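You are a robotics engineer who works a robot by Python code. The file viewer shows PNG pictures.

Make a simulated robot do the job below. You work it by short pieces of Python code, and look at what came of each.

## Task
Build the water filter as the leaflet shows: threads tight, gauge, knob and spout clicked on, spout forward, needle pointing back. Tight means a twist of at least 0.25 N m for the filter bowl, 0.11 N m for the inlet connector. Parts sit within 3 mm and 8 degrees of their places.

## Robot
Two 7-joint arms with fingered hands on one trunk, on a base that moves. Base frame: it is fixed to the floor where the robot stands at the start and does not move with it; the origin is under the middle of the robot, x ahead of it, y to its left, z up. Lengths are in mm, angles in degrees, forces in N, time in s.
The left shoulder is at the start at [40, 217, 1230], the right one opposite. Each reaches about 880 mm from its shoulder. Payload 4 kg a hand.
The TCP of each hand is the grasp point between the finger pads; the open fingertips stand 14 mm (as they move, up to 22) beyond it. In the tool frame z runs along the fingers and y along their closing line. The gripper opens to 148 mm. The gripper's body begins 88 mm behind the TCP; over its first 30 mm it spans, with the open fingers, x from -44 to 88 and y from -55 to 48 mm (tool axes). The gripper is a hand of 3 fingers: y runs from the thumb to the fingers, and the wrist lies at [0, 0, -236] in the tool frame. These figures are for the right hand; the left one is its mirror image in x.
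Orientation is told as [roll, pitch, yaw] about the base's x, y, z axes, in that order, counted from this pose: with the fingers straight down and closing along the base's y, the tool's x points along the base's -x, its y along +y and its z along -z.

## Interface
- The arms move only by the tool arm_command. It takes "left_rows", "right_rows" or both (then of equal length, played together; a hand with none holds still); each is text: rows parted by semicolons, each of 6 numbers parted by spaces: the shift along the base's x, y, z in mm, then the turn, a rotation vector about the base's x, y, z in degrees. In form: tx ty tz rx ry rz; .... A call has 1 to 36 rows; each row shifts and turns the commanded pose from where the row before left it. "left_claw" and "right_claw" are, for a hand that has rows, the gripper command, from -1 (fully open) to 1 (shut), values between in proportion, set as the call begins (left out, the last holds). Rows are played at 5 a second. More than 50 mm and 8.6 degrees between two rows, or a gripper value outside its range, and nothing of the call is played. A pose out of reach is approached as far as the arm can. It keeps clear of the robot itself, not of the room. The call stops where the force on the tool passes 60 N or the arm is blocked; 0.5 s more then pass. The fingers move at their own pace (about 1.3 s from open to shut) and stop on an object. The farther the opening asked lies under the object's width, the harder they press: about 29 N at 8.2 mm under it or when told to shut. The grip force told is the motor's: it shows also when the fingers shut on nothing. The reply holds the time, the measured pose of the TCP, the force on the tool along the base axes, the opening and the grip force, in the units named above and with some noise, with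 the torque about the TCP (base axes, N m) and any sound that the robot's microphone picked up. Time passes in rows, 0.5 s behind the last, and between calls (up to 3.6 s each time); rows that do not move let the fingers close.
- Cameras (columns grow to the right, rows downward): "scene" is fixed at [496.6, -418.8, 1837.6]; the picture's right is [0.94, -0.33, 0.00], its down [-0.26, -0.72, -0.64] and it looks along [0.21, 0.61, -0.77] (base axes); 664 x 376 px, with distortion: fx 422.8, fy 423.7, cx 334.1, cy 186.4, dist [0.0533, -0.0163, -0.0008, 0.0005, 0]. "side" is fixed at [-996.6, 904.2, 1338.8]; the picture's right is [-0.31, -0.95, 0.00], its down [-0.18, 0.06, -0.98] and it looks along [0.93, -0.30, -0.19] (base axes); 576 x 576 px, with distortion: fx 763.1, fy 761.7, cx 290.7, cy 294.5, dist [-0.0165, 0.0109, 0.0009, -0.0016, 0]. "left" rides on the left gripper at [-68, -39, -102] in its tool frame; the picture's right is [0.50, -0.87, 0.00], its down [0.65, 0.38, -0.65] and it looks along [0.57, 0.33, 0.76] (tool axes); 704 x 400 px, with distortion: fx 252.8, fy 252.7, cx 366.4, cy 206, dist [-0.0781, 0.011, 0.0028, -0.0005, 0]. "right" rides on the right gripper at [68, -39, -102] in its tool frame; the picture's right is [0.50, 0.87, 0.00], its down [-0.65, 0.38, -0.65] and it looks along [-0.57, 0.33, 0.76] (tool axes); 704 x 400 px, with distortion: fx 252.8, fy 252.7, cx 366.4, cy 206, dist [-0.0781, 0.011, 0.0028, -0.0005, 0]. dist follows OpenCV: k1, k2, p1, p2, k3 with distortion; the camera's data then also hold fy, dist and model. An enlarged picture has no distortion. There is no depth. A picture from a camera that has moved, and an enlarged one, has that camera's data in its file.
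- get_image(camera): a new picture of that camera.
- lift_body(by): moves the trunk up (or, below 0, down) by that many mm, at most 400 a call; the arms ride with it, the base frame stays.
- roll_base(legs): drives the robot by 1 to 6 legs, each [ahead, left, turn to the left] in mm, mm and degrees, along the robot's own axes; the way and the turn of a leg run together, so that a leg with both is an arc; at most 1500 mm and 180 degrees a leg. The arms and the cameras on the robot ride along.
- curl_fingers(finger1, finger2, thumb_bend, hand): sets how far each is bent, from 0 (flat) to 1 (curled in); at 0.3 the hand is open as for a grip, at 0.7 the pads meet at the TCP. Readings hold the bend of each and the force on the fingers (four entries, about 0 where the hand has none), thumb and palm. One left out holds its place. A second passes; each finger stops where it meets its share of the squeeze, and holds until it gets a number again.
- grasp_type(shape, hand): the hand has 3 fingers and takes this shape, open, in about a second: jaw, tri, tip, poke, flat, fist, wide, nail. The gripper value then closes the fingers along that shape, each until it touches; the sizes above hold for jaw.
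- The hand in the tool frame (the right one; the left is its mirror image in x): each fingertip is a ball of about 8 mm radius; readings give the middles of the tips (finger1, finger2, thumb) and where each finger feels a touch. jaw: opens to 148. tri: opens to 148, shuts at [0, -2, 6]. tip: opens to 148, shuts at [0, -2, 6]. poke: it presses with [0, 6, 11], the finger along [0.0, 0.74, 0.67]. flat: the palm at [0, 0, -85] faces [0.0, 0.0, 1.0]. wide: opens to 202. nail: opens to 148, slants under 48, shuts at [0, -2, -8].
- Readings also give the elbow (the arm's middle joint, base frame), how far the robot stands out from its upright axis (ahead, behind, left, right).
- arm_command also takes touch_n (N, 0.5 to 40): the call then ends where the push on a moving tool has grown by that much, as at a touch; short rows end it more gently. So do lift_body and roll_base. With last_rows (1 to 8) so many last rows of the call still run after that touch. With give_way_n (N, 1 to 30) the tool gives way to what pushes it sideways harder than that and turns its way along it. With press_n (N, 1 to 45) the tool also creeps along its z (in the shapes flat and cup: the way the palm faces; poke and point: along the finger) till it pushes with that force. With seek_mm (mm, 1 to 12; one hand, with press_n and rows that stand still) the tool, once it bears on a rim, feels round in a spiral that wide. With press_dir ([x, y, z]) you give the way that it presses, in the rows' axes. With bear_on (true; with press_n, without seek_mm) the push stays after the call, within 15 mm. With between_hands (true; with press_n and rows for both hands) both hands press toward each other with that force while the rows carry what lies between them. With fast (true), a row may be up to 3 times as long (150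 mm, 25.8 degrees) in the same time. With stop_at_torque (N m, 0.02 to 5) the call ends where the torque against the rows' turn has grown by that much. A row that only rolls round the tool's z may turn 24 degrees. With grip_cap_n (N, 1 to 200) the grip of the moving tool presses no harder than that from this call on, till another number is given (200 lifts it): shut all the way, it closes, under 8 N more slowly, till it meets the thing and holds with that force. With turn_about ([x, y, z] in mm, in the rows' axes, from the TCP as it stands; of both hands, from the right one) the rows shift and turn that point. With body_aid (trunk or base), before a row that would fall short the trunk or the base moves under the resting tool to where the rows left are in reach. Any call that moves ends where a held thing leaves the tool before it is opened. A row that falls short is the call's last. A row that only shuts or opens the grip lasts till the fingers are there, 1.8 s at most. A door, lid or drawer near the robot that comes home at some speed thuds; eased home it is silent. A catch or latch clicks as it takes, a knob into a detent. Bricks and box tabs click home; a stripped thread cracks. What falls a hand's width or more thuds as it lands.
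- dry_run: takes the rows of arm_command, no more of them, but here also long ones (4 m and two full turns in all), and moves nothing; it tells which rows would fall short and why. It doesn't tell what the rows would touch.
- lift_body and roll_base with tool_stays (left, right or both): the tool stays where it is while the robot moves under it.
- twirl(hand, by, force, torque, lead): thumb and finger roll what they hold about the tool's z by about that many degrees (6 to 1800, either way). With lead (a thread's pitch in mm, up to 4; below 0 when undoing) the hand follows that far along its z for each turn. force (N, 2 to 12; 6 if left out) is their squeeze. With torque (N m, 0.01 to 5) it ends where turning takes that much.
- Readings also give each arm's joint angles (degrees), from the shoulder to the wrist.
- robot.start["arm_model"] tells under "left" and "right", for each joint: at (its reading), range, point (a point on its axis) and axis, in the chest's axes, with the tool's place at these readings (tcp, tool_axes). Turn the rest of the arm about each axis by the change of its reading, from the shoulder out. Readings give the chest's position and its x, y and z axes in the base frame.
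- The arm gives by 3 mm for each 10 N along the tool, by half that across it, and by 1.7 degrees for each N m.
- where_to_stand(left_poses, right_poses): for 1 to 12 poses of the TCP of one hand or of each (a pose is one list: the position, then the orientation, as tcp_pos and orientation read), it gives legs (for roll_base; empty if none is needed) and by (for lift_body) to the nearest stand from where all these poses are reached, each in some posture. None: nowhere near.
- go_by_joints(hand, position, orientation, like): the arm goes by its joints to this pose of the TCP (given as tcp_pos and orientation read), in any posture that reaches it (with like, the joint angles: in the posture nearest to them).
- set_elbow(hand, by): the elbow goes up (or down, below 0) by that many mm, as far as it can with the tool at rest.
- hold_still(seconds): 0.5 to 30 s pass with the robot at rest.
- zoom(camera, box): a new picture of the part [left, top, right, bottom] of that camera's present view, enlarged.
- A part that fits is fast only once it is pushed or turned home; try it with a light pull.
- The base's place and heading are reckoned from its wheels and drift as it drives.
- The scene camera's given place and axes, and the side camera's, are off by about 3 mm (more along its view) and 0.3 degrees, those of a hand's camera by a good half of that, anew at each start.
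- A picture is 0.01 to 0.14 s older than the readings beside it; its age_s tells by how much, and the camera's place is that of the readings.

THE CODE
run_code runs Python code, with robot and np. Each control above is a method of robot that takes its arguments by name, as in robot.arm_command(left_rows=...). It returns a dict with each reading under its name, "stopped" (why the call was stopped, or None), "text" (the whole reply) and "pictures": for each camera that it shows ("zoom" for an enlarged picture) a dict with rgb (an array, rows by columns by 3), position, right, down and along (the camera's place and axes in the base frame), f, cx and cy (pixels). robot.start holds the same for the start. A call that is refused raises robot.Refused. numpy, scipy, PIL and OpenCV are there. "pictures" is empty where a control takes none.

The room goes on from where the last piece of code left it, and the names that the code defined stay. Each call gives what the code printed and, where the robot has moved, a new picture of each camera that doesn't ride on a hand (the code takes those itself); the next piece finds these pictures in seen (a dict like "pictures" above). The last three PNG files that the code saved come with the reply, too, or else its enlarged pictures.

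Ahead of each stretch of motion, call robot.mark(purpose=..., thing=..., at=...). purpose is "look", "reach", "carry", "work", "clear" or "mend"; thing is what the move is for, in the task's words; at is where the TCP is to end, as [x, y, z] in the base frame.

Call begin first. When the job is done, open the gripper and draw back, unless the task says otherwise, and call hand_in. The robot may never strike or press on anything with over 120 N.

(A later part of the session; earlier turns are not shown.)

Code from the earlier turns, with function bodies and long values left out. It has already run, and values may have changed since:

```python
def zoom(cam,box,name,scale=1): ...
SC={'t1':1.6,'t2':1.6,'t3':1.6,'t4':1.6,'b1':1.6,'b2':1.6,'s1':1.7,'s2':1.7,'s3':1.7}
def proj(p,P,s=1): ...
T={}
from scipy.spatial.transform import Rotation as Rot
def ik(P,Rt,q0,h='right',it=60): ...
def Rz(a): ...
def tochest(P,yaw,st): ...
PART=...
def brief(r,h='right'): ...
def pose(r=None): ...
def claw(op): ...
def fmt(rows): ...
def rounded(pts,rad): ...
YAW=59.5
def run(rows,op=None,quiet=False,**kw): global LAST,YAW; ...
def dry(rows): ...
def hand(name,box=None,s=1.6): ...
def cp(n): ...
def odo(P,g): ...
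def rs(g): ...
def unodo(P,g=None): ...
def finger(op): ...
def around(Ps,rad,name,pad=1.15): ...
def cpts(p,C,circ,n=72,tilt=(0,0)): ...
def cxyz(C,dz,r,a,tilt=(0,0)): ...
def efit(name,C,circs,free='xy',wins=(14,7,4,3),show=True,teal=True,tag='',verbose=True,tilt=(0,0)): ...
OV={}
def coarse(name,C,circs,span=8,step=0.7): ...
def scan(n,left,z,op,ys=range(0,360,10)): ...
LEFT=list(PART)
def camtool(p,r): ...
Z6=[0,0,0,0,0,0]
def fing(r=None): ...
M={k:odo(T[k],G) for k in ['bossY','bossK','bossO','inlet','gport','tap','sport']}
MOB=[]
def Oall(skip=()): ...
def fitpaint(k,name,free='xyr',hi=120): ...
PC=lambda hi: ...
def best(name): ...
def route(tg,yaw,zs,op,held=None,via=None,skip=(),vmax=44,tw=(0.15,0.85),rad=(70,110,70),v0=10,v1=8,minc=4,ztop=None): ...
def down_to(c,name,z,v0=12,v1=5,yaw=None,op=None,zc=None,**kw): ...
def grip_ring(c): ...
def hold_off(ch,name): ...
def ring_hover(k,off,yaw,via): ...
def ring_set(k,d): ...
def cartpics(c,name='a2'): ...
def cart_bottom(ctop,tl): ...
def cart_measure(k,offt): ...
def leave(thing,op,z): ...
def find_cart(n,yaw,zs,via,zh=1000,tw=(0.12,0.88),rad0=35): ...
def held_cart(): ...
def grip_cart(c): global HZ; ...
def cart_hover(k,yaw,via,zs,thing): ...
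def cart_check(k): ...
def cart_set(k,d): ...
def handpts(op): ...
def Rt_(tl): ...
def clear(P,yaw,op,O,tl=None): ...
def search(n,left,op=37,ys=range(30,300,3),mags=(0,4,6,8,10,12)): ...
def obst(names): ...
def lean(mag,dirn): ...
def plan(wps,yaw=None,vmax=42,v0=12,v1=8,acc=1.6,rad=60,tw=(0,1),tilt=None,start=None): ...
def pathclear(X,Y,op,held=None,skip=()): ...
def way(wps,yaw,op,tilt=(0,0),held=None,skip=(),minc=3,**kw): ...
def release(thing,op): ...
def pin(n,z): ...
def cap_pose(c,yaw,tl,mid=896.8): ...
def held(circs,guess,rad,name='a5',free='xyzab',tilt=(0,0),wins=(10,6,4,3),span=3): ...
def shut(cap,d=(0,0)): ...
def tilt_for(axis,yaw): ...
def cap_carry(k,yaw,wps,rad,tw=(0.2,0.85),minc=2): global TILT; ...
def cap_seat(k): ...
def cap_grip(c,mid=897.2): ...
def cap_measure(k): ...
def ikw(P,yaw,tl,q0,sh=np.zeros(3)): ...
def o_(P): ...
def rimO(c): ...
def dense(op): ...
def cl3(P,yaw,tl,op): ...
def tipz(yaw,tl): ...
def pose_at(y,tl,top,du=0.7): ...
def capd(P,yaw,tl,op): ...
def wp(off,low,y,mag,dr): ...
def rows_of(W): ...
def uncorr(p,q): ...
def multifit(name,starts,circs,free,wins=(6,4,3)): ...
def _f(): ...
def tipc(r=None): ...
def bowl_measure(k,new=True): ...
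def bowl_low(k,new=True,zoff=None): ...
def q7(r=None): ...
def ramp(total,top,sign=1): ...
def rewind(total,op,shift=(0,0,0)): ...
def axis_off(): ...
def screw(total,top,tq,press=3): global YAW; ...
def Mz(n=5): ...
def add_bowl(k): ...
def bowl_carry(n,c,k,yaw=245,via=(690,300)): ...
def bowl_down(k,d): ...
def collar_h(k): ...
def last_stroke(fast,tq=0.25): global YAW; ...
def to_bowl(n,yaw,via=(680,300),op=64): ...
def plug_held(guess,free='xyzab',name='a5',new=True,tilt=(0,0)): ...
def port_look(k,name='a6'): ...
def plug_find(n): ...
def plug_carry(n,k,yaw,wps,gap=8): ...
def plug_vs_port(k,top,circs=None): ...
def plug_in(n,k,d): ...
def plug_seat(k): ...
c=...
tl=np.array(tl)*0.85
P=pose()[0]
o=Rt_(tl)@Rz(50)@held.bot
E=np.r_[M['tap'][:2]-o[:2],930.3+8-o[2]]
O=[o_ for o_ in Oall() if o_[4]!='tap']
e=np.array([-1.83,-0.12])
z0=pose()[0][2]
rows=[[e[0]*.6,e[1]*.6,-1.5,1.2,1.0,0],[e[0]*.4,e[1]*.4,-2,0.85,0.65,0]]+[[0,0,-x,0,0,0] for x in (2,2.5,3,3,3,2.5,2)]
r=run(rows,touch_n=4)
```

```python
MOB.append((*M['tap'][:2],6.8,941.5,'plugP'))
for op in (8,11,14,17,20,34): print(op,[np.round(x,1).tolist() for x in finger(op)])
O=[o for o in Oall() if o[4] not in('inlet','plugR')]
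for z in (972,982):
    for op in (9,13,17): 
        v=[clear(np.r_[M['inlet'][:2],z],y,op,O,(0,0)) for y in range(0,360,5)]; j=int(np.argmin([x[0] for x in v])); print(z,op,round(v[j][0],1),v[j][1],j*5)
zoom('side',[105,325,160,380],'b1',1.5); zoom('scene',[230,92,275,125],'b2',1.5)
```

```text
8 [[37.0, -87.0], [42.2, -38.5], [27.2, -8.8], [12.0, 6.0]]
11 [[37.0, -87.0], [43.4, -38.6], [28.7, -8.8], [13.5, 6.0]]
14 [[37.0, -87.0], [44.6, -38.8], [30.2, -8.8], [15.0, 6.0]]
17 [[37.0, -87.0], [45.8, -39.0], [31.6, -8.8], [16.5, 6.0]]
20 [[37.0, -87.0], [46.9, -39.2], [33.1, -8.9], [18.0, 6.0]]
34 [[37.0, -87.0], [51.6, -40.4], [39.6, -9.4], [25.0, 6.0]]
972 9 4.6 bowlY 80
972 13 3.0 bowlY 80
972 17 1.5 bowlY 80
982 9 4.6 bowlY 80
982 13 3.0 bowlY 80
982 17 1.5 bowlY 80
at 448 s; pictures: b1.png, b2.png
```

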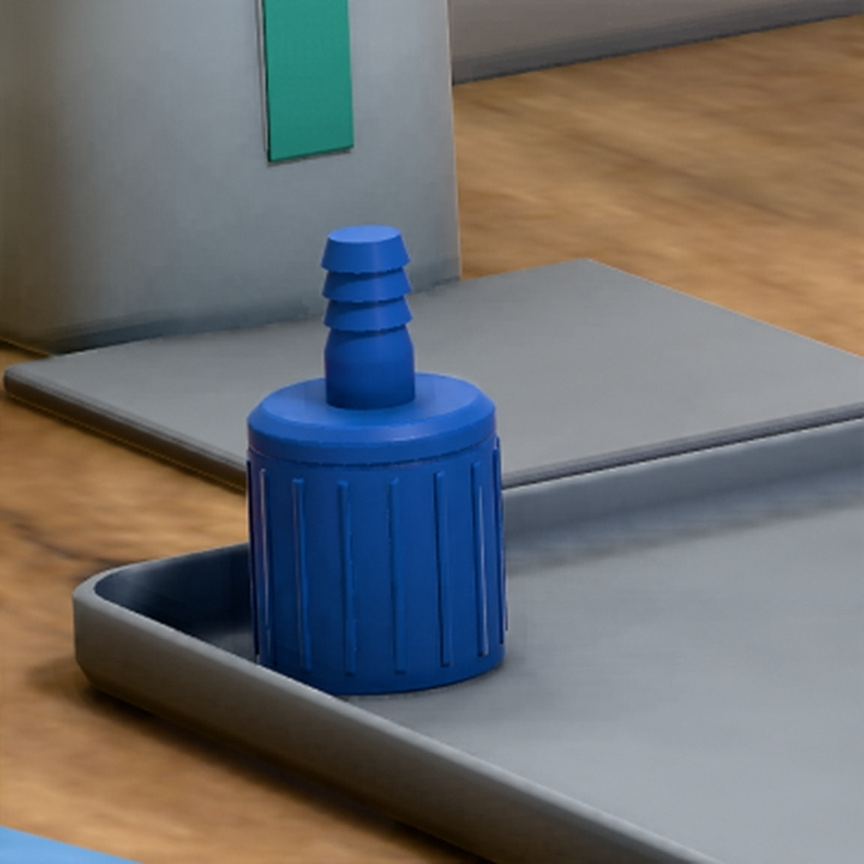

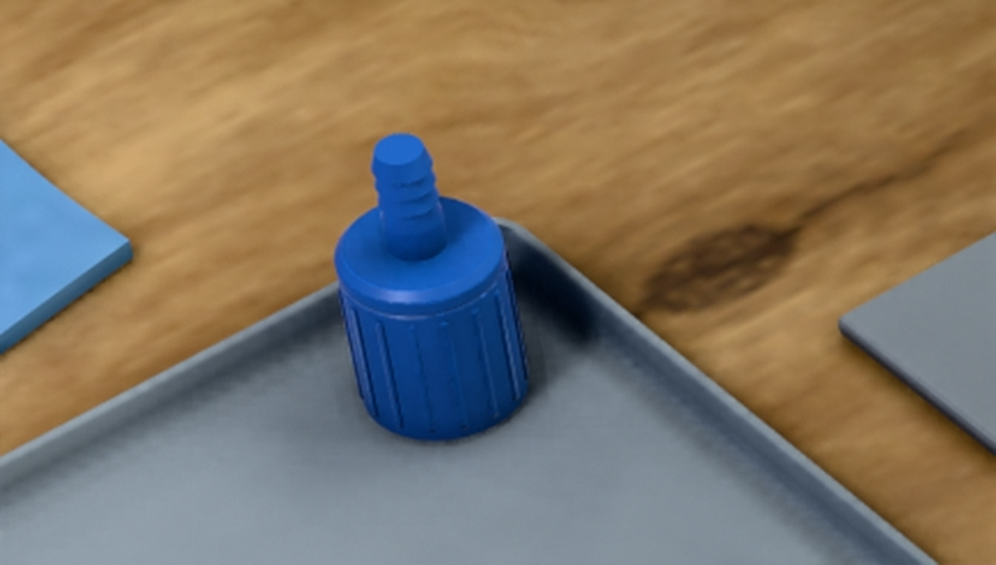

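```python
P=pose()[0]; B=pin('conn',975)+[1.3,0,0]
rows=way([[P[0],P[1],1000],[P[0]-25,P[1]+5,1068],[690,60,1065],[620,400,1050],[B[0]-6,B[1]-30,1030],[B[0],B[1],1000],B],205,22,rad=35,v0=8,tw=(0.14,0.82),skip=('plugP','tap'))
if rows is not None:
    robot.mark(purpose='reach',thing='inlet connector',at=[float(B[0]),float(B[1]),941.0])
    r=run(rows); OV.clear(); around([pin('conn',943),pin('conn',884)],20,'a2'); print(best('a2'))
```

```text
clear: hand (9.6, 'bowlK', 0) held (999, '', 0) rows 39
too many rows
at 448 s; pictures: none, as the robot has not moved
```

```python
rows=way([[P[0],P[1],1000],[P[0]-25,P[1]+5,1068],[690,60,1065],[620,400,1050],[B[0]-6,B[1]-30,1030],[B[0],B[1],1000],B],200,22,rad=35,v0=8,tw=(0.11,0.94),skip=('plugP','tap'),minc=8)
if rows is not None:
    robot.mark(purpose='reach',thing='inlet connector',at=[float(B[0]),float(B[1]),941.0])
    r=run(rows); OV.clear(); around([pin('conn',943),pin('conn',884)],20,'a2'); print(best('a2'))
```

```text
clear: hand (9.6, 'bowlK', 0) held (999, '', 0) rows 32
t 455.5 stop None tcp [600.6, 734.0, 974.4] [-0.1, -0.1, -159.9] F [0.0, -0.5, -0.1] M [-0.03, -0.02, 0.03] w 21.7 g 0.2 q [75.4, 15.1, -78.4, 54.2, -139.5, 106.0, -46.1]
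  > right joints allow a turn about the tool's z of: [230.0, -130.0]
(array([600.98663322, 734.51105235, 975.07572386]), array([601.37326643, 735.02210469, 975.75144771]))
at 456 s; pictures: scene, side, a2.png
```

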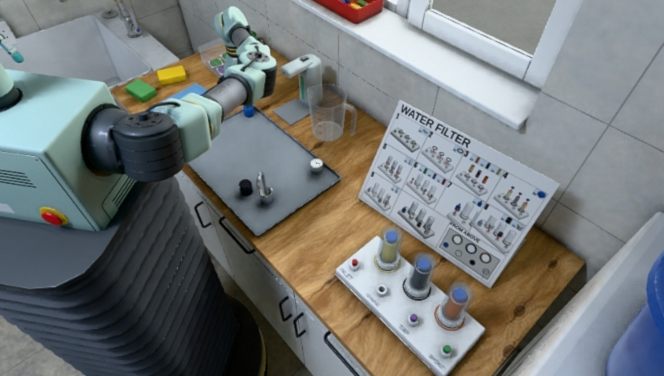

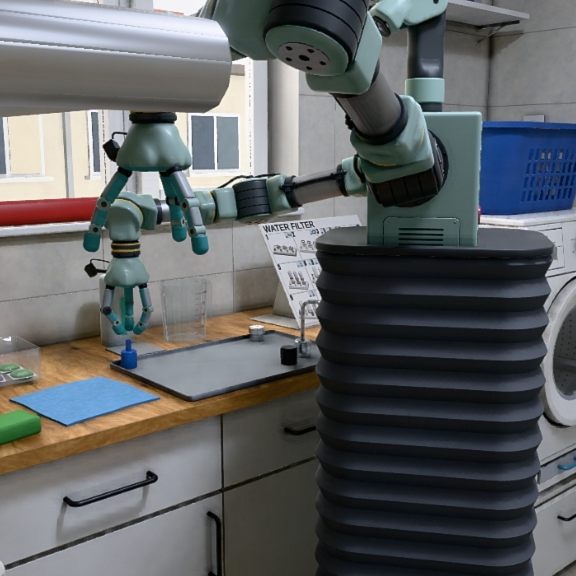

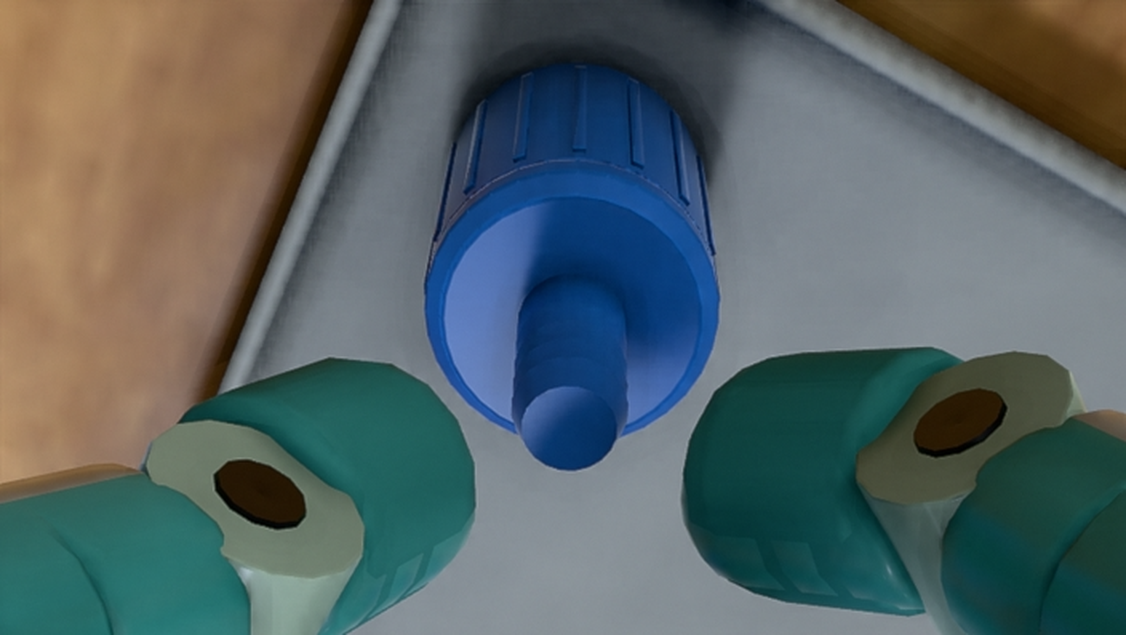

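```python
def z_on_axis(name,u,v,xy):
    p=cp(name); zs=np.arange(870,1040,0.1); uv=proj(p,np.array([[xy[0],xy[1],z] for z in zs]),SC[name]); j=np.hypot(uv[:,0]-u,uv[:,1]-v).argmin(); return zs[j].round(1),(uv[j]-[u,v]).round(0)
xy=T['conn'][:2] if 'conn' in T else PART['conn'][0]; print(xy)
for nm,uv in (('top',(365,233)),('shoulder',(370,401)),('chamfer low',(372,420)),('bottom',(381,658))): print(nm,z_on_axis('b1',*uv,xy))
OV.clear(); TP=[(0,4.9,0,180,0)]
c1=efit('a2',coarse('a2',pin('conn',943.5),TP,5,0.4),TP,'xyr',wins=(6,4,3),tag='top')
SH=[(0,14.3,0,135,0)]; c2=efit('a2',coarse('a2',np.r_[c1[:2],920],SH,2,0.4),SH,'xyr',wins=(6,4,3),tag='shoulder')
SO=[(-2,16.3,95,150,0)]; c3=efit('a2',c2,SO,'r',wins=(8,4,3),tag='outer')
BO=[(-36.3,16.3,0,45,0)]; c4=efit('a2',c2,BO,'r',wins=(8,4,3),tag='bottom')
```

```text
[595.99247335 734.30541198]
top (np.float64(950.9), array([120.,  -4.]))
shoulder (np.float64(929.2), array([121.,  -5.]))
chamfer low (np.float64(926.7), array([120.,  -5.]))
bottom (np.float64(895.7), array([119.,  -5.]))
a2 top C [601.92 736.72 943.04] d [-0.26 -0.01  0.  ] tilt [0 0] r [4.79] n 70/72 med 0.21
a2 shoulder C [602.19 736.71 920.  ] d [-0.14 -0.01  0.  ] tilt [0 0] r [14.29] n 47/55 med 0.57
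a2 outer C [602.19 736.71 920.  ] d [0. 0. 0.] tilt [0 0] r [16.59] n 24/24 med 0.48
a2 bottom C [602.19 736.71 920.  ] d [0. 0. 0.] tilt [0 0] r [16.39] n 17/19 med 0.25
at 456 s; pictures: a2.png
```

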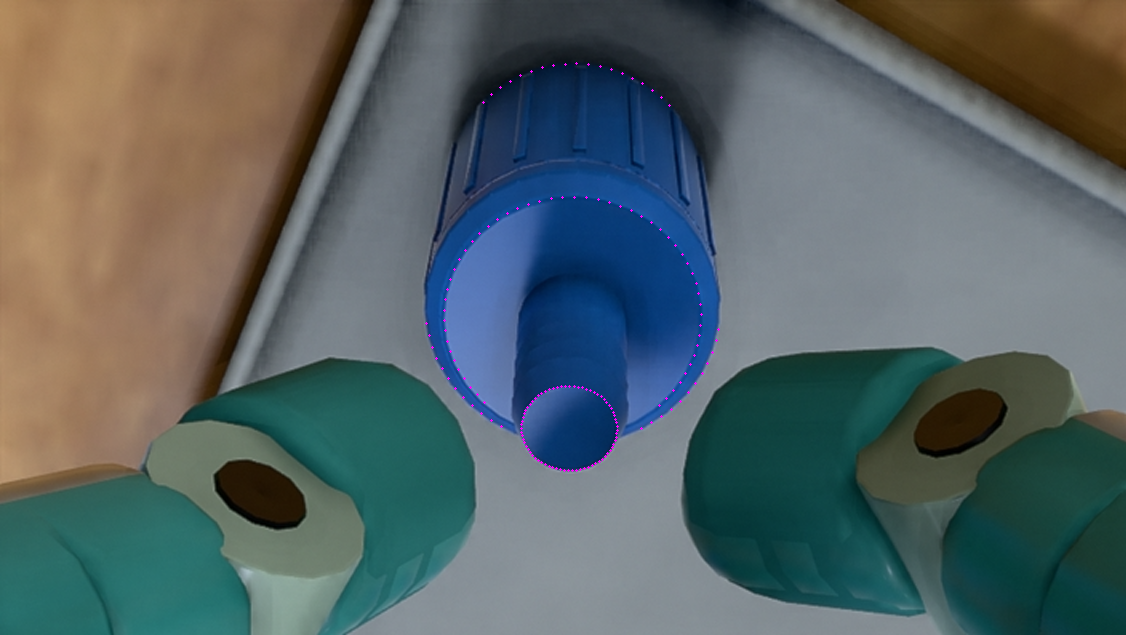

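```python
CONN=[(0,4.8,0,180,0),(-23,14.3,0,40,0),(-59.3,16.4,0,45,0)]
c=np.array([602.0,736.7,943.0]); P2=best('a2')[1]
r=down_to(c,'a2',942.0,v0=6,v1=4); r=shut(7.5); print(tipc())
def conn_held(guess,name='a5',free='xyab',extra=None):
    P,R=pose(); OV.clear(); pts=[P+R.apply(guess),P+R.apply(guess)-[0,0,62]]+([extra] if extra is not None else []); around(pts,17,name); P2=best(name)[1]
    Cg=coarse(name,P2+R.apply(guess),CONN[:1],2,0.25); Cg=efit(name,Cg,CONN[:1],'xy',wins=(6,4),teal=False,show=False,verbose=False)
    ch=efit(name,Cg,CONN,free,wins=(14,8,5,3),tag='conn',teal=False)
    held.axis=R.inv().apply(Rt_(efit.tilt)[:,2]); held.off=R.inv().apply(ch-P2); held.tilt=np.array(efit.tilt)
    b=cxyz(ch,-59.3,0,np.zeros(1),held.tilt)[0]; held.bot=R.inv().apply(b-P2); print('   in hand top',held.off.round(2),'bottom',held.bot.round(2),'axis',held.axis.round(3)); return b
b=conn_held(np.array([0,0,943-pose()[0][2]]),free='xyzab')
```

```text
t 457.0 stop None tcp [601.6, 737.6, 940.7] [-0.1, -0.1, -160.0] F [-0.7, -0.1, -0.6] M [-0.03, -0.02, 0.01] w 21.7 g 0.0 q [72.6, 13.0, -78.2, 49.0, -139.3, 101.7, -46.9]
  > right joints allow a turn about the tool's z of: [230.0, -130.0]
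t 458.2 stop None tcp [601.5, 737.7, 940.4] [-0.1, -0.1, -159.9] F [0.1, -0.4, 0.4] M [0.0, 0.0, -0.04] w 5.8 g 5.4 q [72.6, 13.0, -78.2, 49.0, -139.3, 101.6, -46.8]
  > right_mean force: [-0.01, -0.22, 0.38]
  > right_touch: [[6.1, 4.1, 7.0], [-4.2, 2.4, 5.5], [0.9, -4.4, 6.8]]
  > right joints allow a turn about the tool's z of: [230.0, -130.0]
t 458.5 stop None tcp [601.3, 737.7, 940.5] [-0.1, -0.1, -159.9] F [-0.1, -0.5, -0.4] M [-0.02, 0.04, -0.01] w 5.2 g 5.0 q [72.6, 13.0, -78.2, 49.1, -139.3, 101.6, -46.8]
  > right_mean force: [0.2, 0.29, -0.46]
  > right_touch: [[5.6, 3.9, 6.0], [-5.2, 2.6, 5.3], [0.5, -4.4, 6.3]]
  > right joints allow a turn about the tool's z of: [230.0, -130.0]
   tips [[11.7, 5.7, 5.2], [-10.1, 6.0, 6.4], [-0.3, -10.7, 5.8]] ff [4.6, 5.9, 0.0, 0.1, 5.7, 0.0]
(array([-0.73508529,  1.13286442]), np.float64(11.87805042852902))
a5 conn C [601.95 736.45 944.4 ] d [0.07 0.1  0.15] tilt [-0.7 -1.5] r [ 4.8 14.3 16.4] n 104/108 med 0.25
   in hand top [-0.45  1.31  2.65] bottom [ -1.81   2.63 -56.62] axis [ 0.023 -0.022  0.999]
at 459 s; pictures: scene, side, a5.png
```

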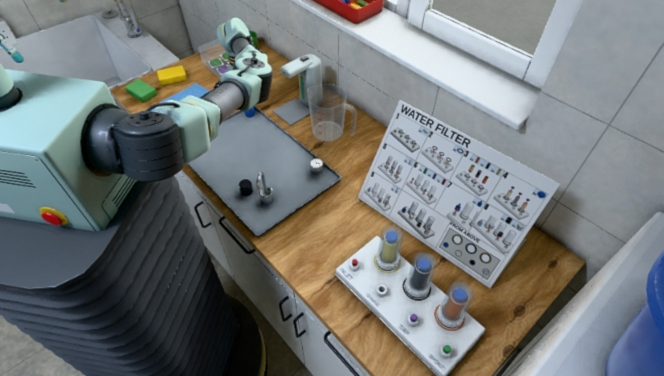

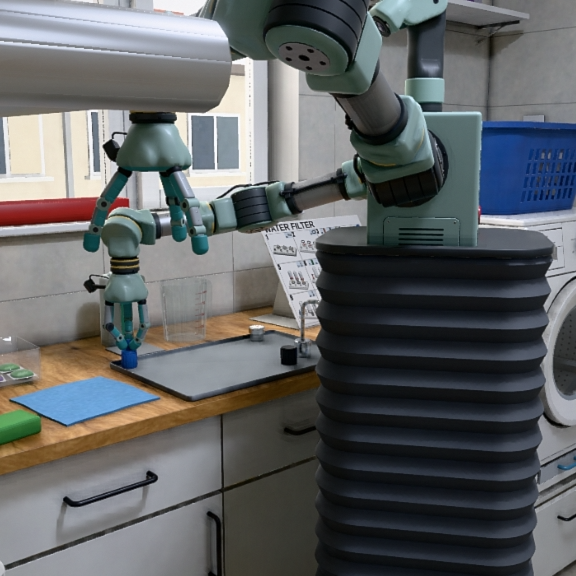

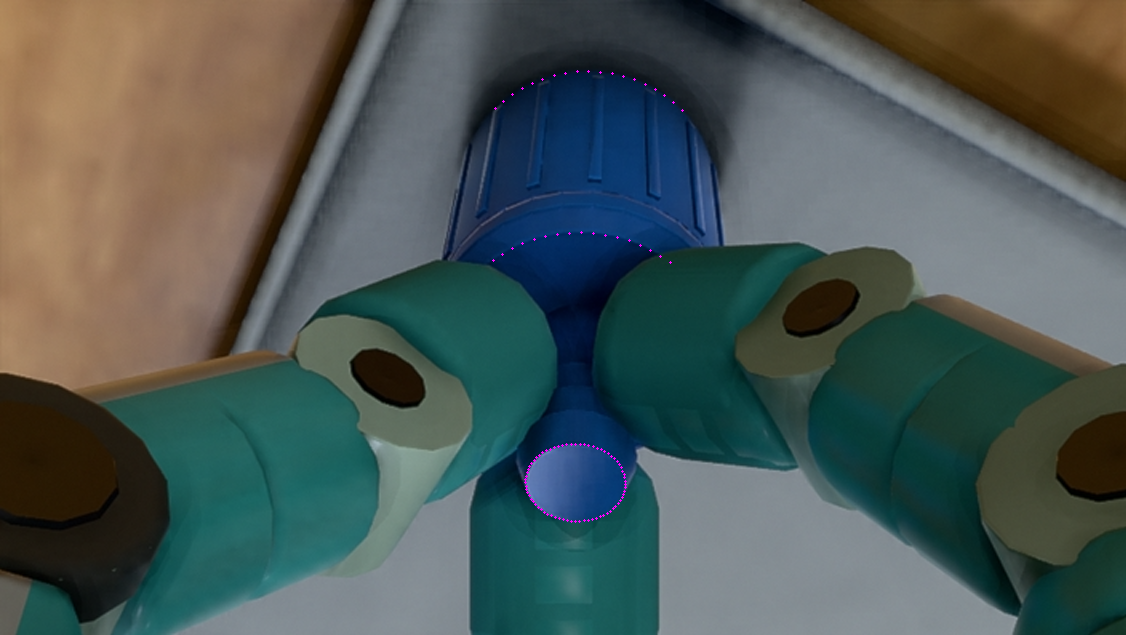

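```python
P=pose()[0]; o=Rz(290)@np.array([-0.7,1.2,0]); E=np.r_[M['inlet'][:2]-o[:2],930.3+6+56.6]
rows=way([[P[0],P[1],1010],[620,450,1050],[690,150,1060],[E[0],E[1],1050],E],290,10,held=(17,57),skip=('conn','plugR'),rad=40,v0=6,v1=6,tw=(0.2,0.8))
if rows is not None:
    robot.mark(purpose='carry',thing='inlet connector',at=[float(E[0]),float(E[1]),982.0])
    r=run(rows,op=0,grip_cap_n=16); LEFT.remove('conn'); fing(); print(tipc())
    b=conn_held(held.off,extra=np.r_[M['inlet'][:2],912])
    P2=best('a5')[1]; bt=[(-18.3,11.8,0,65,0)]; Cp=np.r_[M['inlet'][:2],930.3+(P2[2]-pose()[0][2])/2]
    cq=efit('a5',coarse('a5',Cp,bt,3,0.3),bt,'xy',wins=(6,4,3),tag='inlet'); d=cq-b; print(d)
```

```text
clear: hand (17.0, 'bowlY', 28) held (4.9, 'inlet', 28) rows 29
t 465.5 stop None tcp [717.0, 53.4, 993.3] [0.0, 0.2, -70.0] F [0.9, -0.2, -0.2] M [-0.02, -0.01, 0.03] w 5.4 g 11.0 q [76.3, 125.7, -103.8, 121.0, -117.3, 75.9, -166.2]
  > right_touch: [[6.5, 3.8, 4.5], [-3.7, 3.2, 6.5], [0.9, -4.4, 5.9]]
  > right joints allow a turn about the tool's z of: [360.0, -10.0]
   tips [[11.7, 5.7, 5.2], [-9.4, 4.0, 6.1], [-0.1, -9.7, 6.0]] ff [11.4, 10.4, 0.0, 0.0, 10.9, 0.0]
(array([-1.43225531,  1.34671346]), np.float64(11.152474372807932))
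a5 conn C [718.28  53.81 996.22] d [-0.02  0.01  0.  ] tilt [1.9 0.3] r [ 4.8 14.3 16.4] n 96/108 med 0.23
   in hand top [-0.85  2.01  2.65] bottom [ -2.61   2.41 -56.62] axis [ 0.03  -0.007  1.   ]
a5 inlet C [716.83  55.04 930.43] d [ 0.03 -0.26  0.  ] tilt [0 0] r [11.8] n 22/27 med 0.48
[-1.14851426 -0.75327811 -6.51975445]
at 465 s; pictures: scene, side, a5.png
```

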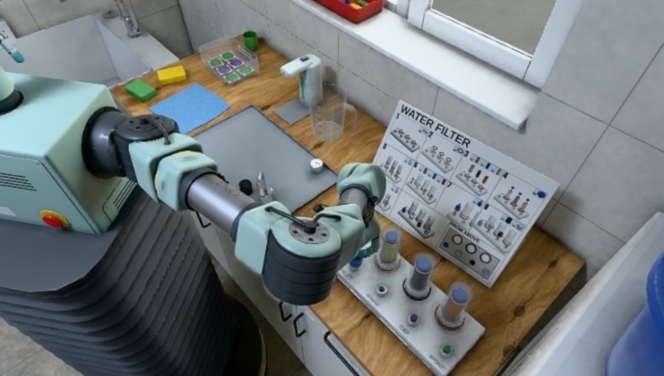

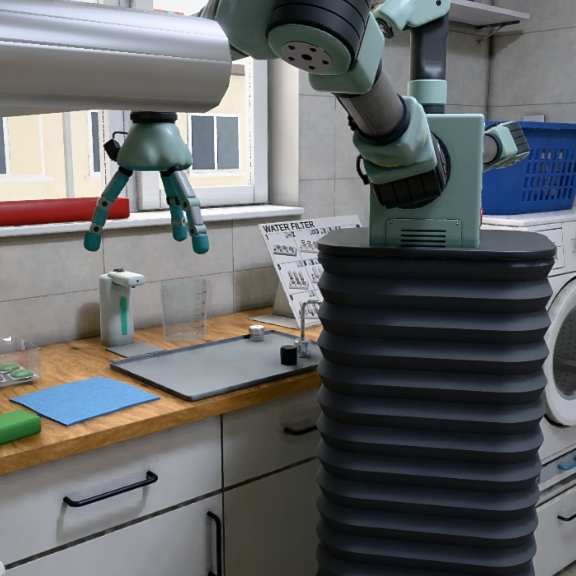

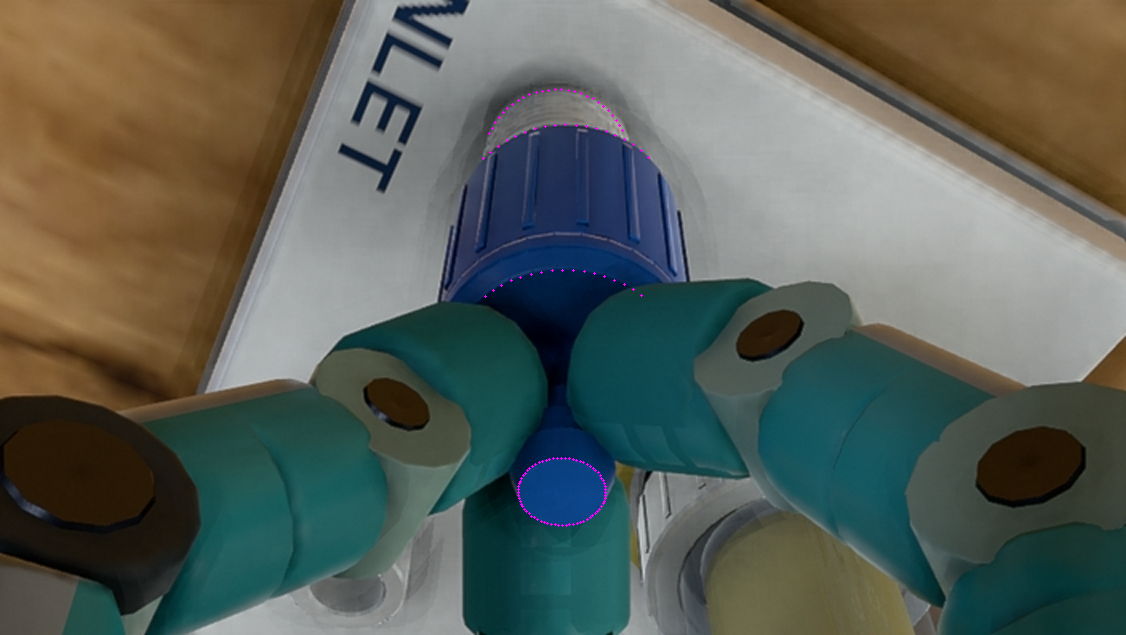

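```python
e=np.array([-1.45,1.13])
rows=[[e[0]*.6,e[1]*.6,-1.2,-1.1,-0.2,0],[e[0]*.4,e[1]*.4,-1.8,-0.75,-0.1,0]]+[[0,0,-2,0,0,0]]*8
r=run(rows,touch_n=3.5); fing()
def conn_vs_port():
    b=conn_held(held.off,extra=np.r_[M['inlet'][:2],912]); P2=best('a5')[1]; bt=[(-18.3,11.8,0,50,0)]; Cp=np.r_[M['inlet'][:2],930.3+(P2[2]-pose()[0][2])/2]
    cq=efit('a5',coarse('a5',Cp,bt,2,0.3),bt,'xy',wins=(6,4,3),tag='inlet'); print('port - bottom',(cq-b).round(2)); return cq-b
d=conn_vs_port()
```

```text
t 468.1 stop None tcp [715.5, 53.0, 973.6] [-0.4, -1.6, -70.1] F [0.1, -1.9, -1.0] M [0.0, -0.05, 0.01] w 4.8 g 11.3 q [76.2, 123.4, -107.4, 121.3, -120.6, 73.7, -161.5]
  > right_touch: [[6.5, 3.7, 5.4], [-4.7, 3.1, 6.0], [1.3, -3.0, 6.1]]
  > right joints allow a turn about the tool's z of: [360.0, -20.0]
   tips [[10.1, 6.0, 4.8], [-9.1, 6.1, 5.6], [-0.1, -9.7, 6.0]] ff [11.6, 11.6, 0.0, 0.0, 10.5, 0.0]
a5 conn C [715.21  55.1  977.28] d [-0.02  0.01  0.  ] tilt [0.1 0. ] r [ 4.8 14.3 16.4] n 93/108 med 0.18
   in hand top [-0.81  2.23  2.65] bottom [ -2.59   2.65 -56.62] axis [ 0.03  -0.007  1.   ]
a5 inlet C [713.54  57.05 930.83] d [-0.96  0.15  0.  ] tilt [0 0] r [11.8] n 12/21 med 0.38
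port - bottom [-1.63  1.84 12.85]
at 468 s; pictures: scene, side, a5.png
```

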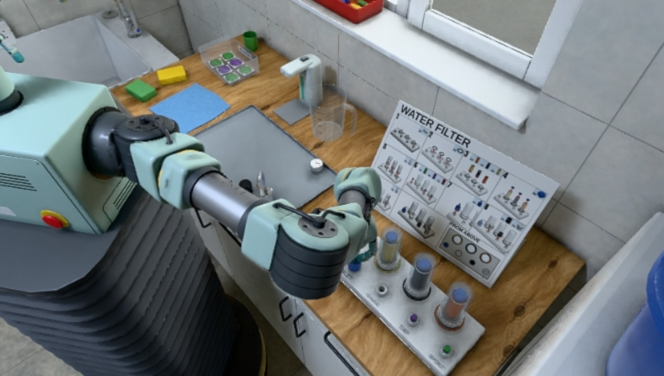

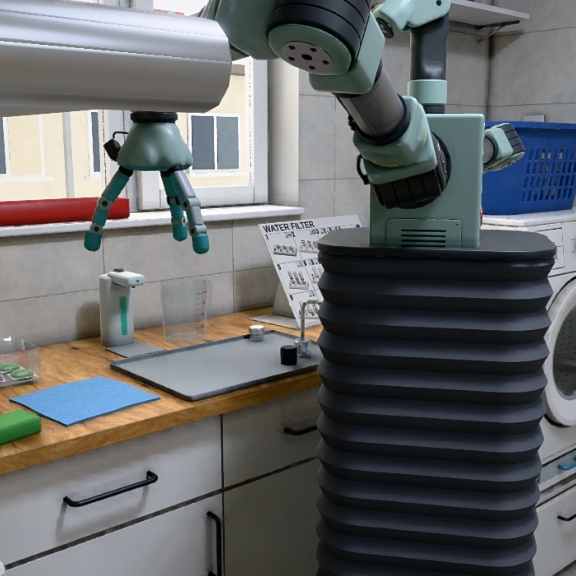

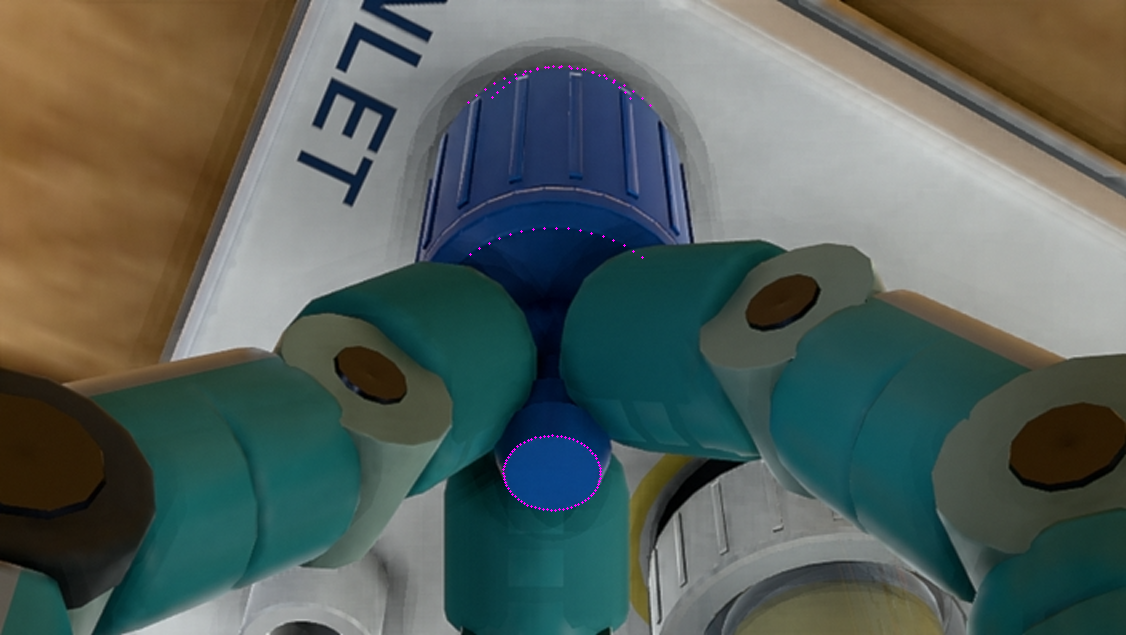

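```python
r=run([[0,0,-1.5,0,0,0]]*5,touch_n=3.5); fing(); b=conn_held(held.off,extra=np.r_[M['inlet'][:2],912]); print(b,pose()[0])
```

```text
t 469.3 stop stopped in row 3 (right hand): the force on the tool changed by as much as was asked; the commanded pose now lies on the row's line, as far along as the tool got tcp [714.7, 53.4, 974.0] [-0.4, -1.6, -70.0] F [0.8, -2.2, 1.7] M [-0.02, -0.01, 0.04] w 5.3 g 15.7 q [76.0, 123.4, -107.4, 121.3, -120.5, 73.4, -161.4]
  > right_touch: [[6.1, 5.1, 5.3], [-5.7, 4.3, 6.4], [0.5, -3.3, 4.9]]
  > right joints allow a turn about the tool's z of: [360.0, -20.0]
  > stopped in row 3 (right hand): the force on the tool changed by as much as was asked; the commanded pose now lies on the row's line, as far along as the tool got
   tips [[9.5, 7.3, 5.1], [-9.1, 6.1, 5.6], [-0.6, -7.8, 4.7]] ff [16.2, 15.1, 0.0, 0.0, 14.2, 0.0]
a5 conn C [715.56  54.81 976.78] d [-0.01  0.01  0.  ] tilt [0.9 0.7] r [ 4.8 14.3 16.4] n 81/108 med 0.35
   in hand top [-0.31  2.75  2.64] bottom [ -3.13   2.8  -56.59] axis [ 0.047 -0.001  0.999]
[714.82399545  55.77880527 917.49330867] [714.7  53.4 974. ]
at 469 s; pictures: scene, side, a5.png
```

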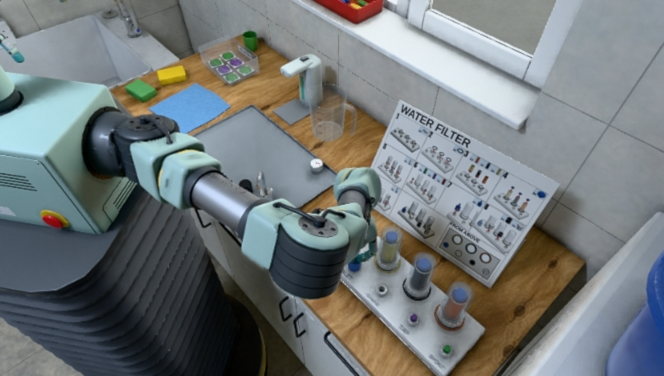

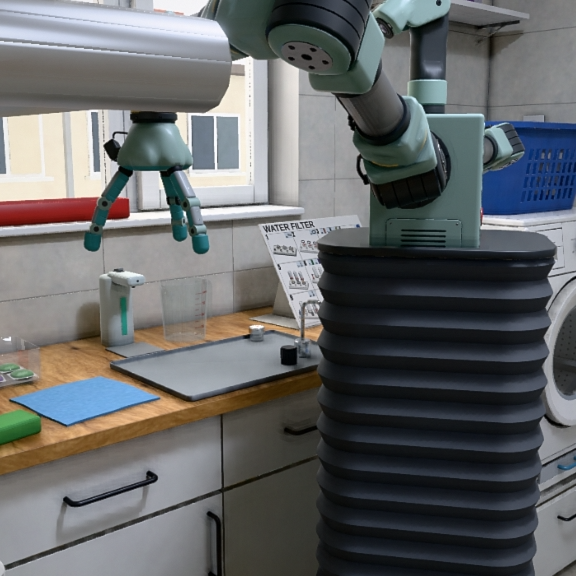

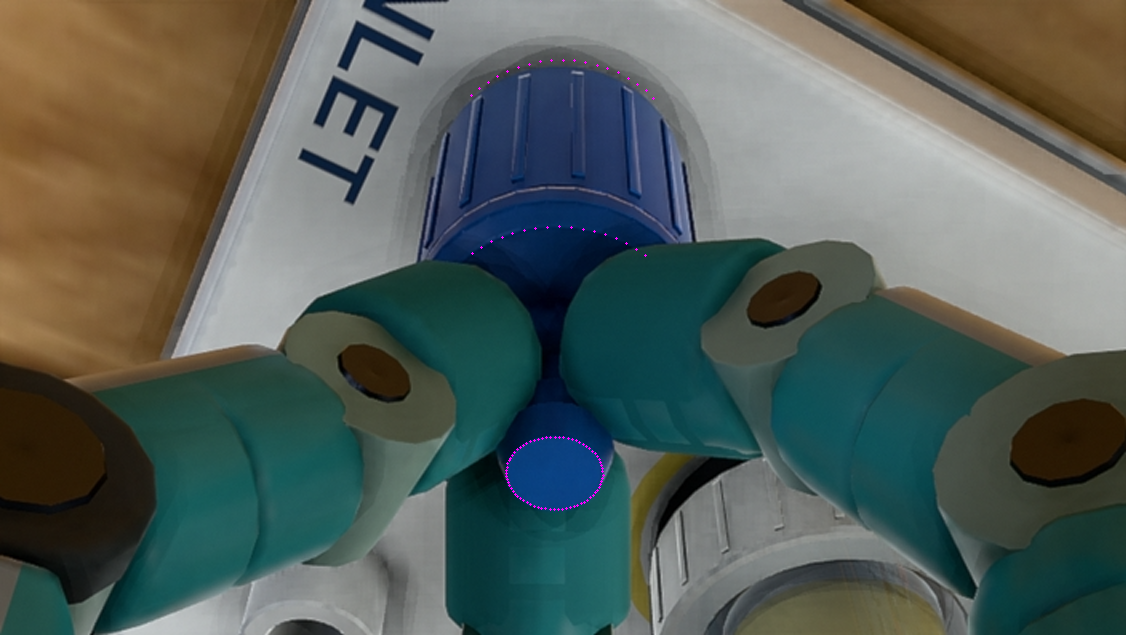

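```python
P,R=pose(); robot.mark(purpose='work',thing='inlet connector',at=[float(P[0]),float(P[1]),969.0])
ao=[float(v) for v in R.apply([-0.75,2.55,-6])]; print(ao)
y0=YAW; q0=q7(); z0=P[2]
try: r=run(ramp(315,12,-1),press_n=3,stop_at_torque=0.09,turn_about=ao)
except robot.Refused as e:
    print('refused',e); r=run([[0,0,0,0,0,-a] for a in [4]+[8.5]*34+[5]],press_n=3,stop_at_torque=0.09,turn_about=ao)
if r['stopped']:
    est=y0-(q7()-q0); YAW=est+((r['right_orientation'][2]-est+180)%360-180)
fing(); print('turned',y0-YAW,'sank',z0-pose()[0][2]); b=conn_held(held.off,extra=np.r_[M['inlet'][:2],912]); print(b)
```

```text
[2.1578484479423037, 1.4044086074424778, -6.036251033468908]
t 475.8 stop None tcp [716.5, 53.3, 971.6] [-0.5, -1.7, -25.3] F [1.0, -1.3, 4.2] M [-0.02, 0.03, 0.05] w 5.2 g 15.7 q [118.9, 135.3, -115.9, 121.5, -151.8, 119.1, 123.9]
  > right_touch: [[5.9, 5.0, 5.1], [-4.0, 4.7, 6.2], [1.1, -3.2, 5.5]]
  > right joints allow a turn about the tool's z of: [60.0, -340.0]
   tips [[9.5, 7.3, 5.1], [-9.1, 6.1, 5.6], [0.0, -7.9, 6.1]] ff [16.5, 15.1, 0.0, 0.0, 15.2, 0.1]
turned 315.3 sank 2.3999999999999773
a5 conn C [716.05  54.6  975.23] d [-0.04 -0.    0.  ] tilt [0.  0.4] r [ 4.8 14.3 16.4] n 83/108 med 0.37
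   in hand top [-0.1   2.77  2.64] bottom [ -2.27   3.12 -56.62] axis [ 0.037 -0.006  0.999]
[715.6024231   54.6215873  915.93464545]
at 476 s; pictures: scene, side, a5.png
```

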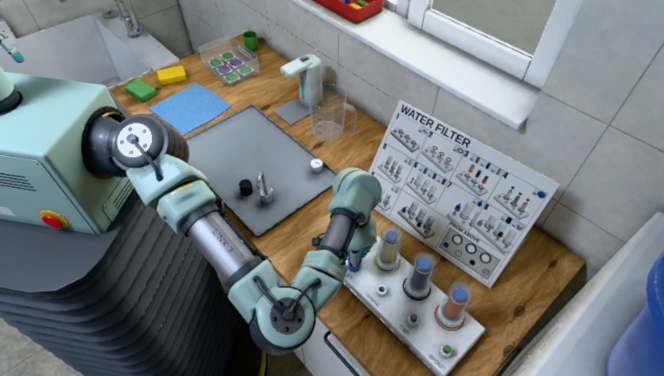

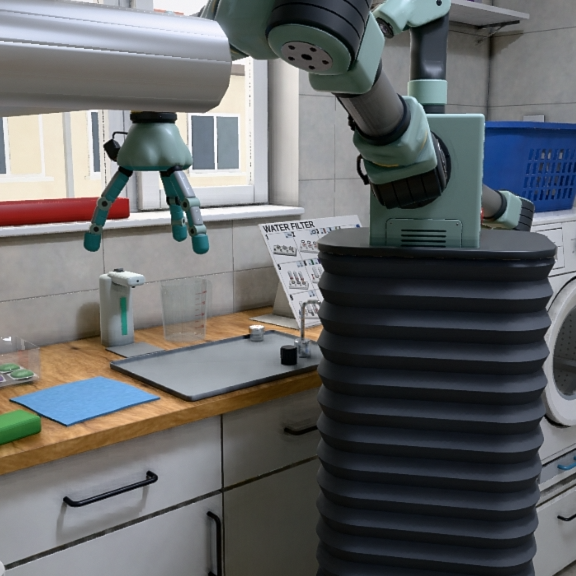

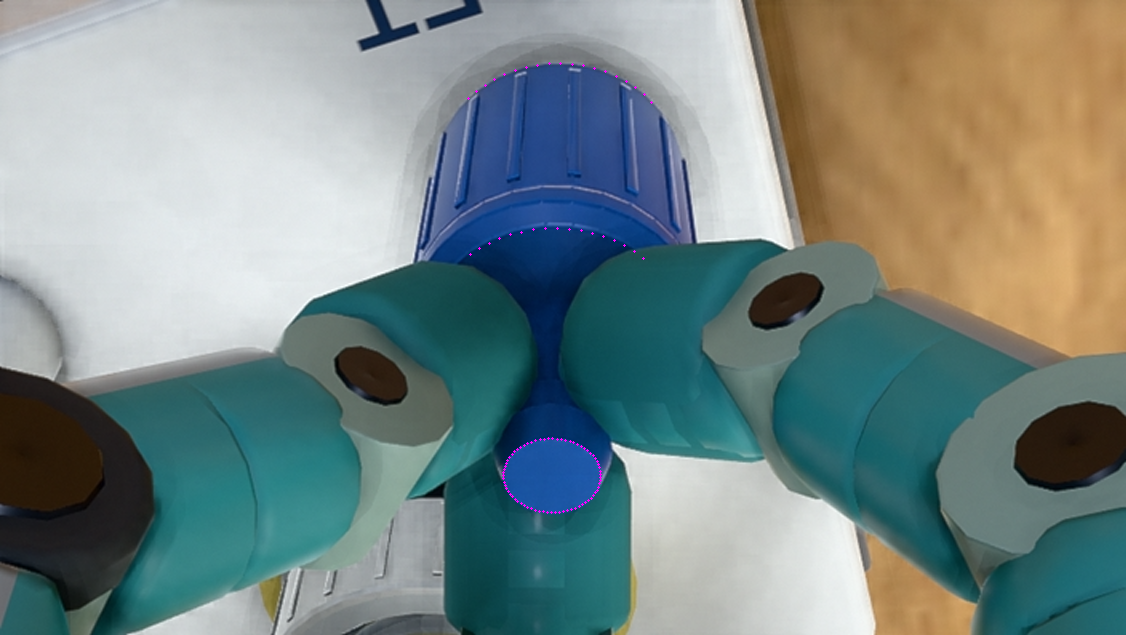

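```python
P,R=pose(); sh=R.apply([-0.4,2.6,-6])+[0,0,7.0]
y=YAW
for _ in range(3): y+=np.degrees((R*Rot.from_euler('z',-y,degrees=True)).as_rotvec()[2])
rv=np.degrees((Rot.from_euler('z',y,degrees=True)*R.inv()).as_rotvec()); print(sh,rv)
r=run([Z6,np.r_[sh*.5,rv*.5],np.r_[sh*.5,rv*.5]],op=16); fing()
b=conn_held(np.array([0,0,2.5]),free='xyz'); print(b)
```

```text
[0.88876497 2.39770261 0.9683237 ] [1.17859753e+00 1.32319103e+00 3.18068144e-15]
t 477.5 stop None tcp [718.4, 55.4, 972.3] [0.1, -0.2, -25.2] F [0.5, 0.4, -0.3] M [0.01, 0.02, -0.04] w 15.5 g 0.1 q [117.3, 134.3, -115.3, 120.3, -147.8, 116.5, 125.0]
  > right joints allow a turn about the tool's z of: [60.0, -330.0]
   tips [[12.0, 7.8, 4.7], [-13.2, 8.5, 5.9], [-0.4, -16.4, 6.0]] ff [0.0, 0.0, 0.0, 0.0, 0.0, 0.1]
a5 conn C [716.67  54.51 976.42] d [-0.59 -0.04  0.72] tilt [0 0] r [ 4.8 14.3 16.4] n 97/108 med 0.24
   in hand top [-0.9  -0.88  3.22] bottom [ -1.11  -0.98 -56.08] axis [0.003 0.002 1.   ]
[716.66650702  54.51360596 917.1207437 ]
at 478 s; pictures: scene, side, a5.png
```

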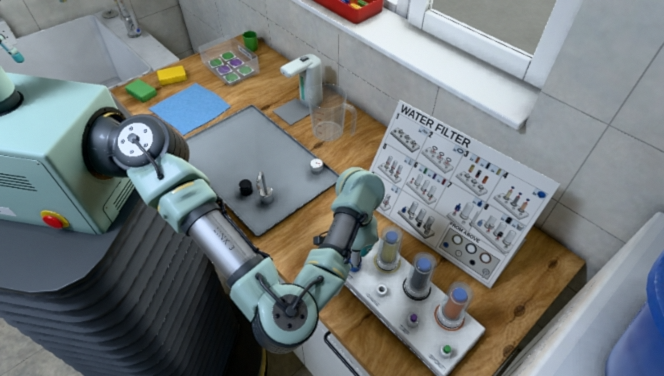

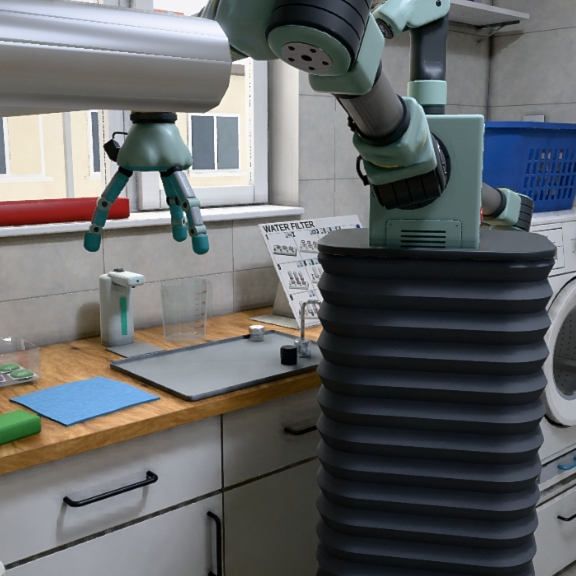

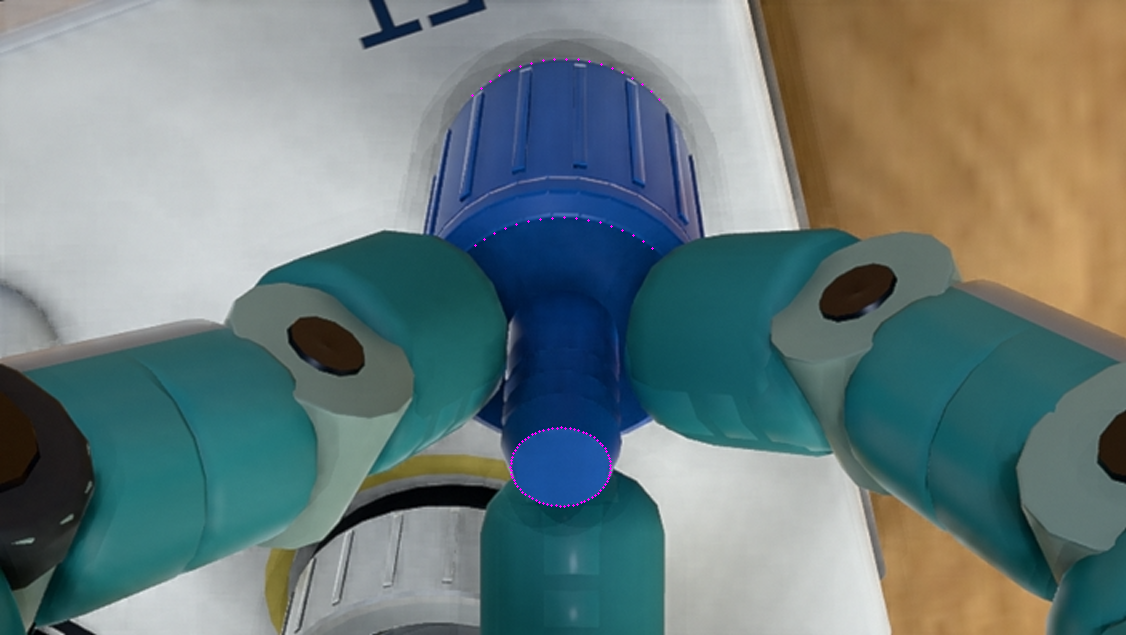

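```python
def conn_h():
    P,R=pose(); OV.clear(); around([P+[0,0,3],P-[0,0,60]],17,'a5'); P2=best('a5')[1]
    Cg=coarse('a5',P2+[0,0,2.5],CONN[:1],2.5,0.25); Cg=efit('a5',Cg,CONN[:1],'xy',wins=(6,4),teal=False,show=False,verbose=False)
    ch=efit('a5',Cg,CONN,'xyz',wins=(8,5,3),tag='conn',teal=False); conn_h.off=ch-P2; print('top - TCP',conn_h.off.round(2),'top z %.1f'%((P[2]+P2[2])/2+conn_h.off[2]))
r=run([[-0.9,-0.35,0.5,0,0,0]]+ramp(310,20,1)); fing(); conn_h()
if max(r['right_finger forces'])<3 and np.abs(r['right_force']).max()<3:
    r=shut(16); print(tipc()); z0=pose()[0][2]
    r=screw(310,12,0.09); print('sank',z0-pose()[0][2]); conn_h()
```

```text
t 481.9 stop None tcp [717.1, 55.0, 973.0] [0.1, -0.3, -74.9] F [0.3, 0.3, -0.9] M [-0.01, 0.01, -0.01] w 15.5 g 0.1 q [54.0, 121.0, -99.5, 120.6, -109.4, 53.4, -149.5]
  > right joints allow a turn about the tool's z of: [360.0, -20.0]
   tips [[12.0, 7.8, 4.7], [-13.2, 8.5, 5.9], [-0.4, -16.4, 6.0]] ff [0.0, 0.1, 0.0, 0.0, 0.0, 0.0]
a5 conn C [715.51  55.45 976.68] d [-0.21  0.23  0.36] tilt [0 0] r [ 4.8 14.3 16.4] n 93/108 med 0.27
top - TCP [0.15 0.32 2.86] top z 976.3
t 483.0 stop None tcp [716.2, 55.9, 972.4] [0.0, -0.3, -75.0] F [-0.4, -0.2, -0.4] M [-0.03, 0.01, 0.0] w 4.6 g 10.7 q [54.1, 120.9, -99.5, 120.7, -109.6, 53.4, -149.2]
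  > right_mean force: [-0.25, 0.08, 0.27]
  > right_touch: [[3.7, 2.9, 6.2], [-3.8, 2.8, 6.0], [-0.6, -4.8, 6.5]]
  > right joints allow a turn about the tool's z of: [360.0, -20.0]
t 483.3 stop None tcp [716.3, 55.9, 972.2] [0.1, -0.3, -75.0] F [-0.3, -0.2, -0.2] M [-0.01, 0.0, -0.03] w 4.8 g 11.7 q [54.1, 120.9, -99.5, 120.7, -109.6, 53.4, -149.1]
  > right_mean force: [-0.99, 0.11, 0.47]
  > right_touch: [[3.7, 3.6, 5.8], [-5.1, 3.1, 6.0], [-1.4, -5.0, 6.6]]
  > right joints allow a turn about the tool's z of: [360.0, -20.0]
   tips [[8.5, 4.7, 5.7], [-9.8, 5.8, 5.7], [0.2, -10.0, 5.7]] ff [9.6, 11.0, 0.1, 0.0, 12.2, 0.0]
(array([0.94514992, 0.33977853]), np.float64(10.402999008659963))
t 489.5 stop None tcp [715.4, 53.7, 968.8] [-0.1, -0.1, -25.2] F [1.7, -1.7, 3.7] M [-0.04, -0.04, 0.02] w 5.1 g 15.6 q [92.9, 127.3, -112.7, 120.3, -127.9, 87.3, 144.4]
  > right_touch: [[3.9, 4.1, 4.7], [-5.4, 4.4, 6.1], [0.3, -3.6, 5.1]]
  > right joints allow a turn about the tool's z of: [60.0, -340.0]
turned 310 Mz 0.02
sank 3.400000000000091
a5 conn C [715.92  53.95 974.16] d [-1.48 -0.11  1.81] tilt [0 0] r [ 4.8 14.3 16.4] n 91/108 med 0.25
top - TCP [0.76 1.07 4.31] top z 973.6
at 489 s; pictures: scene, side, a5.png
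```

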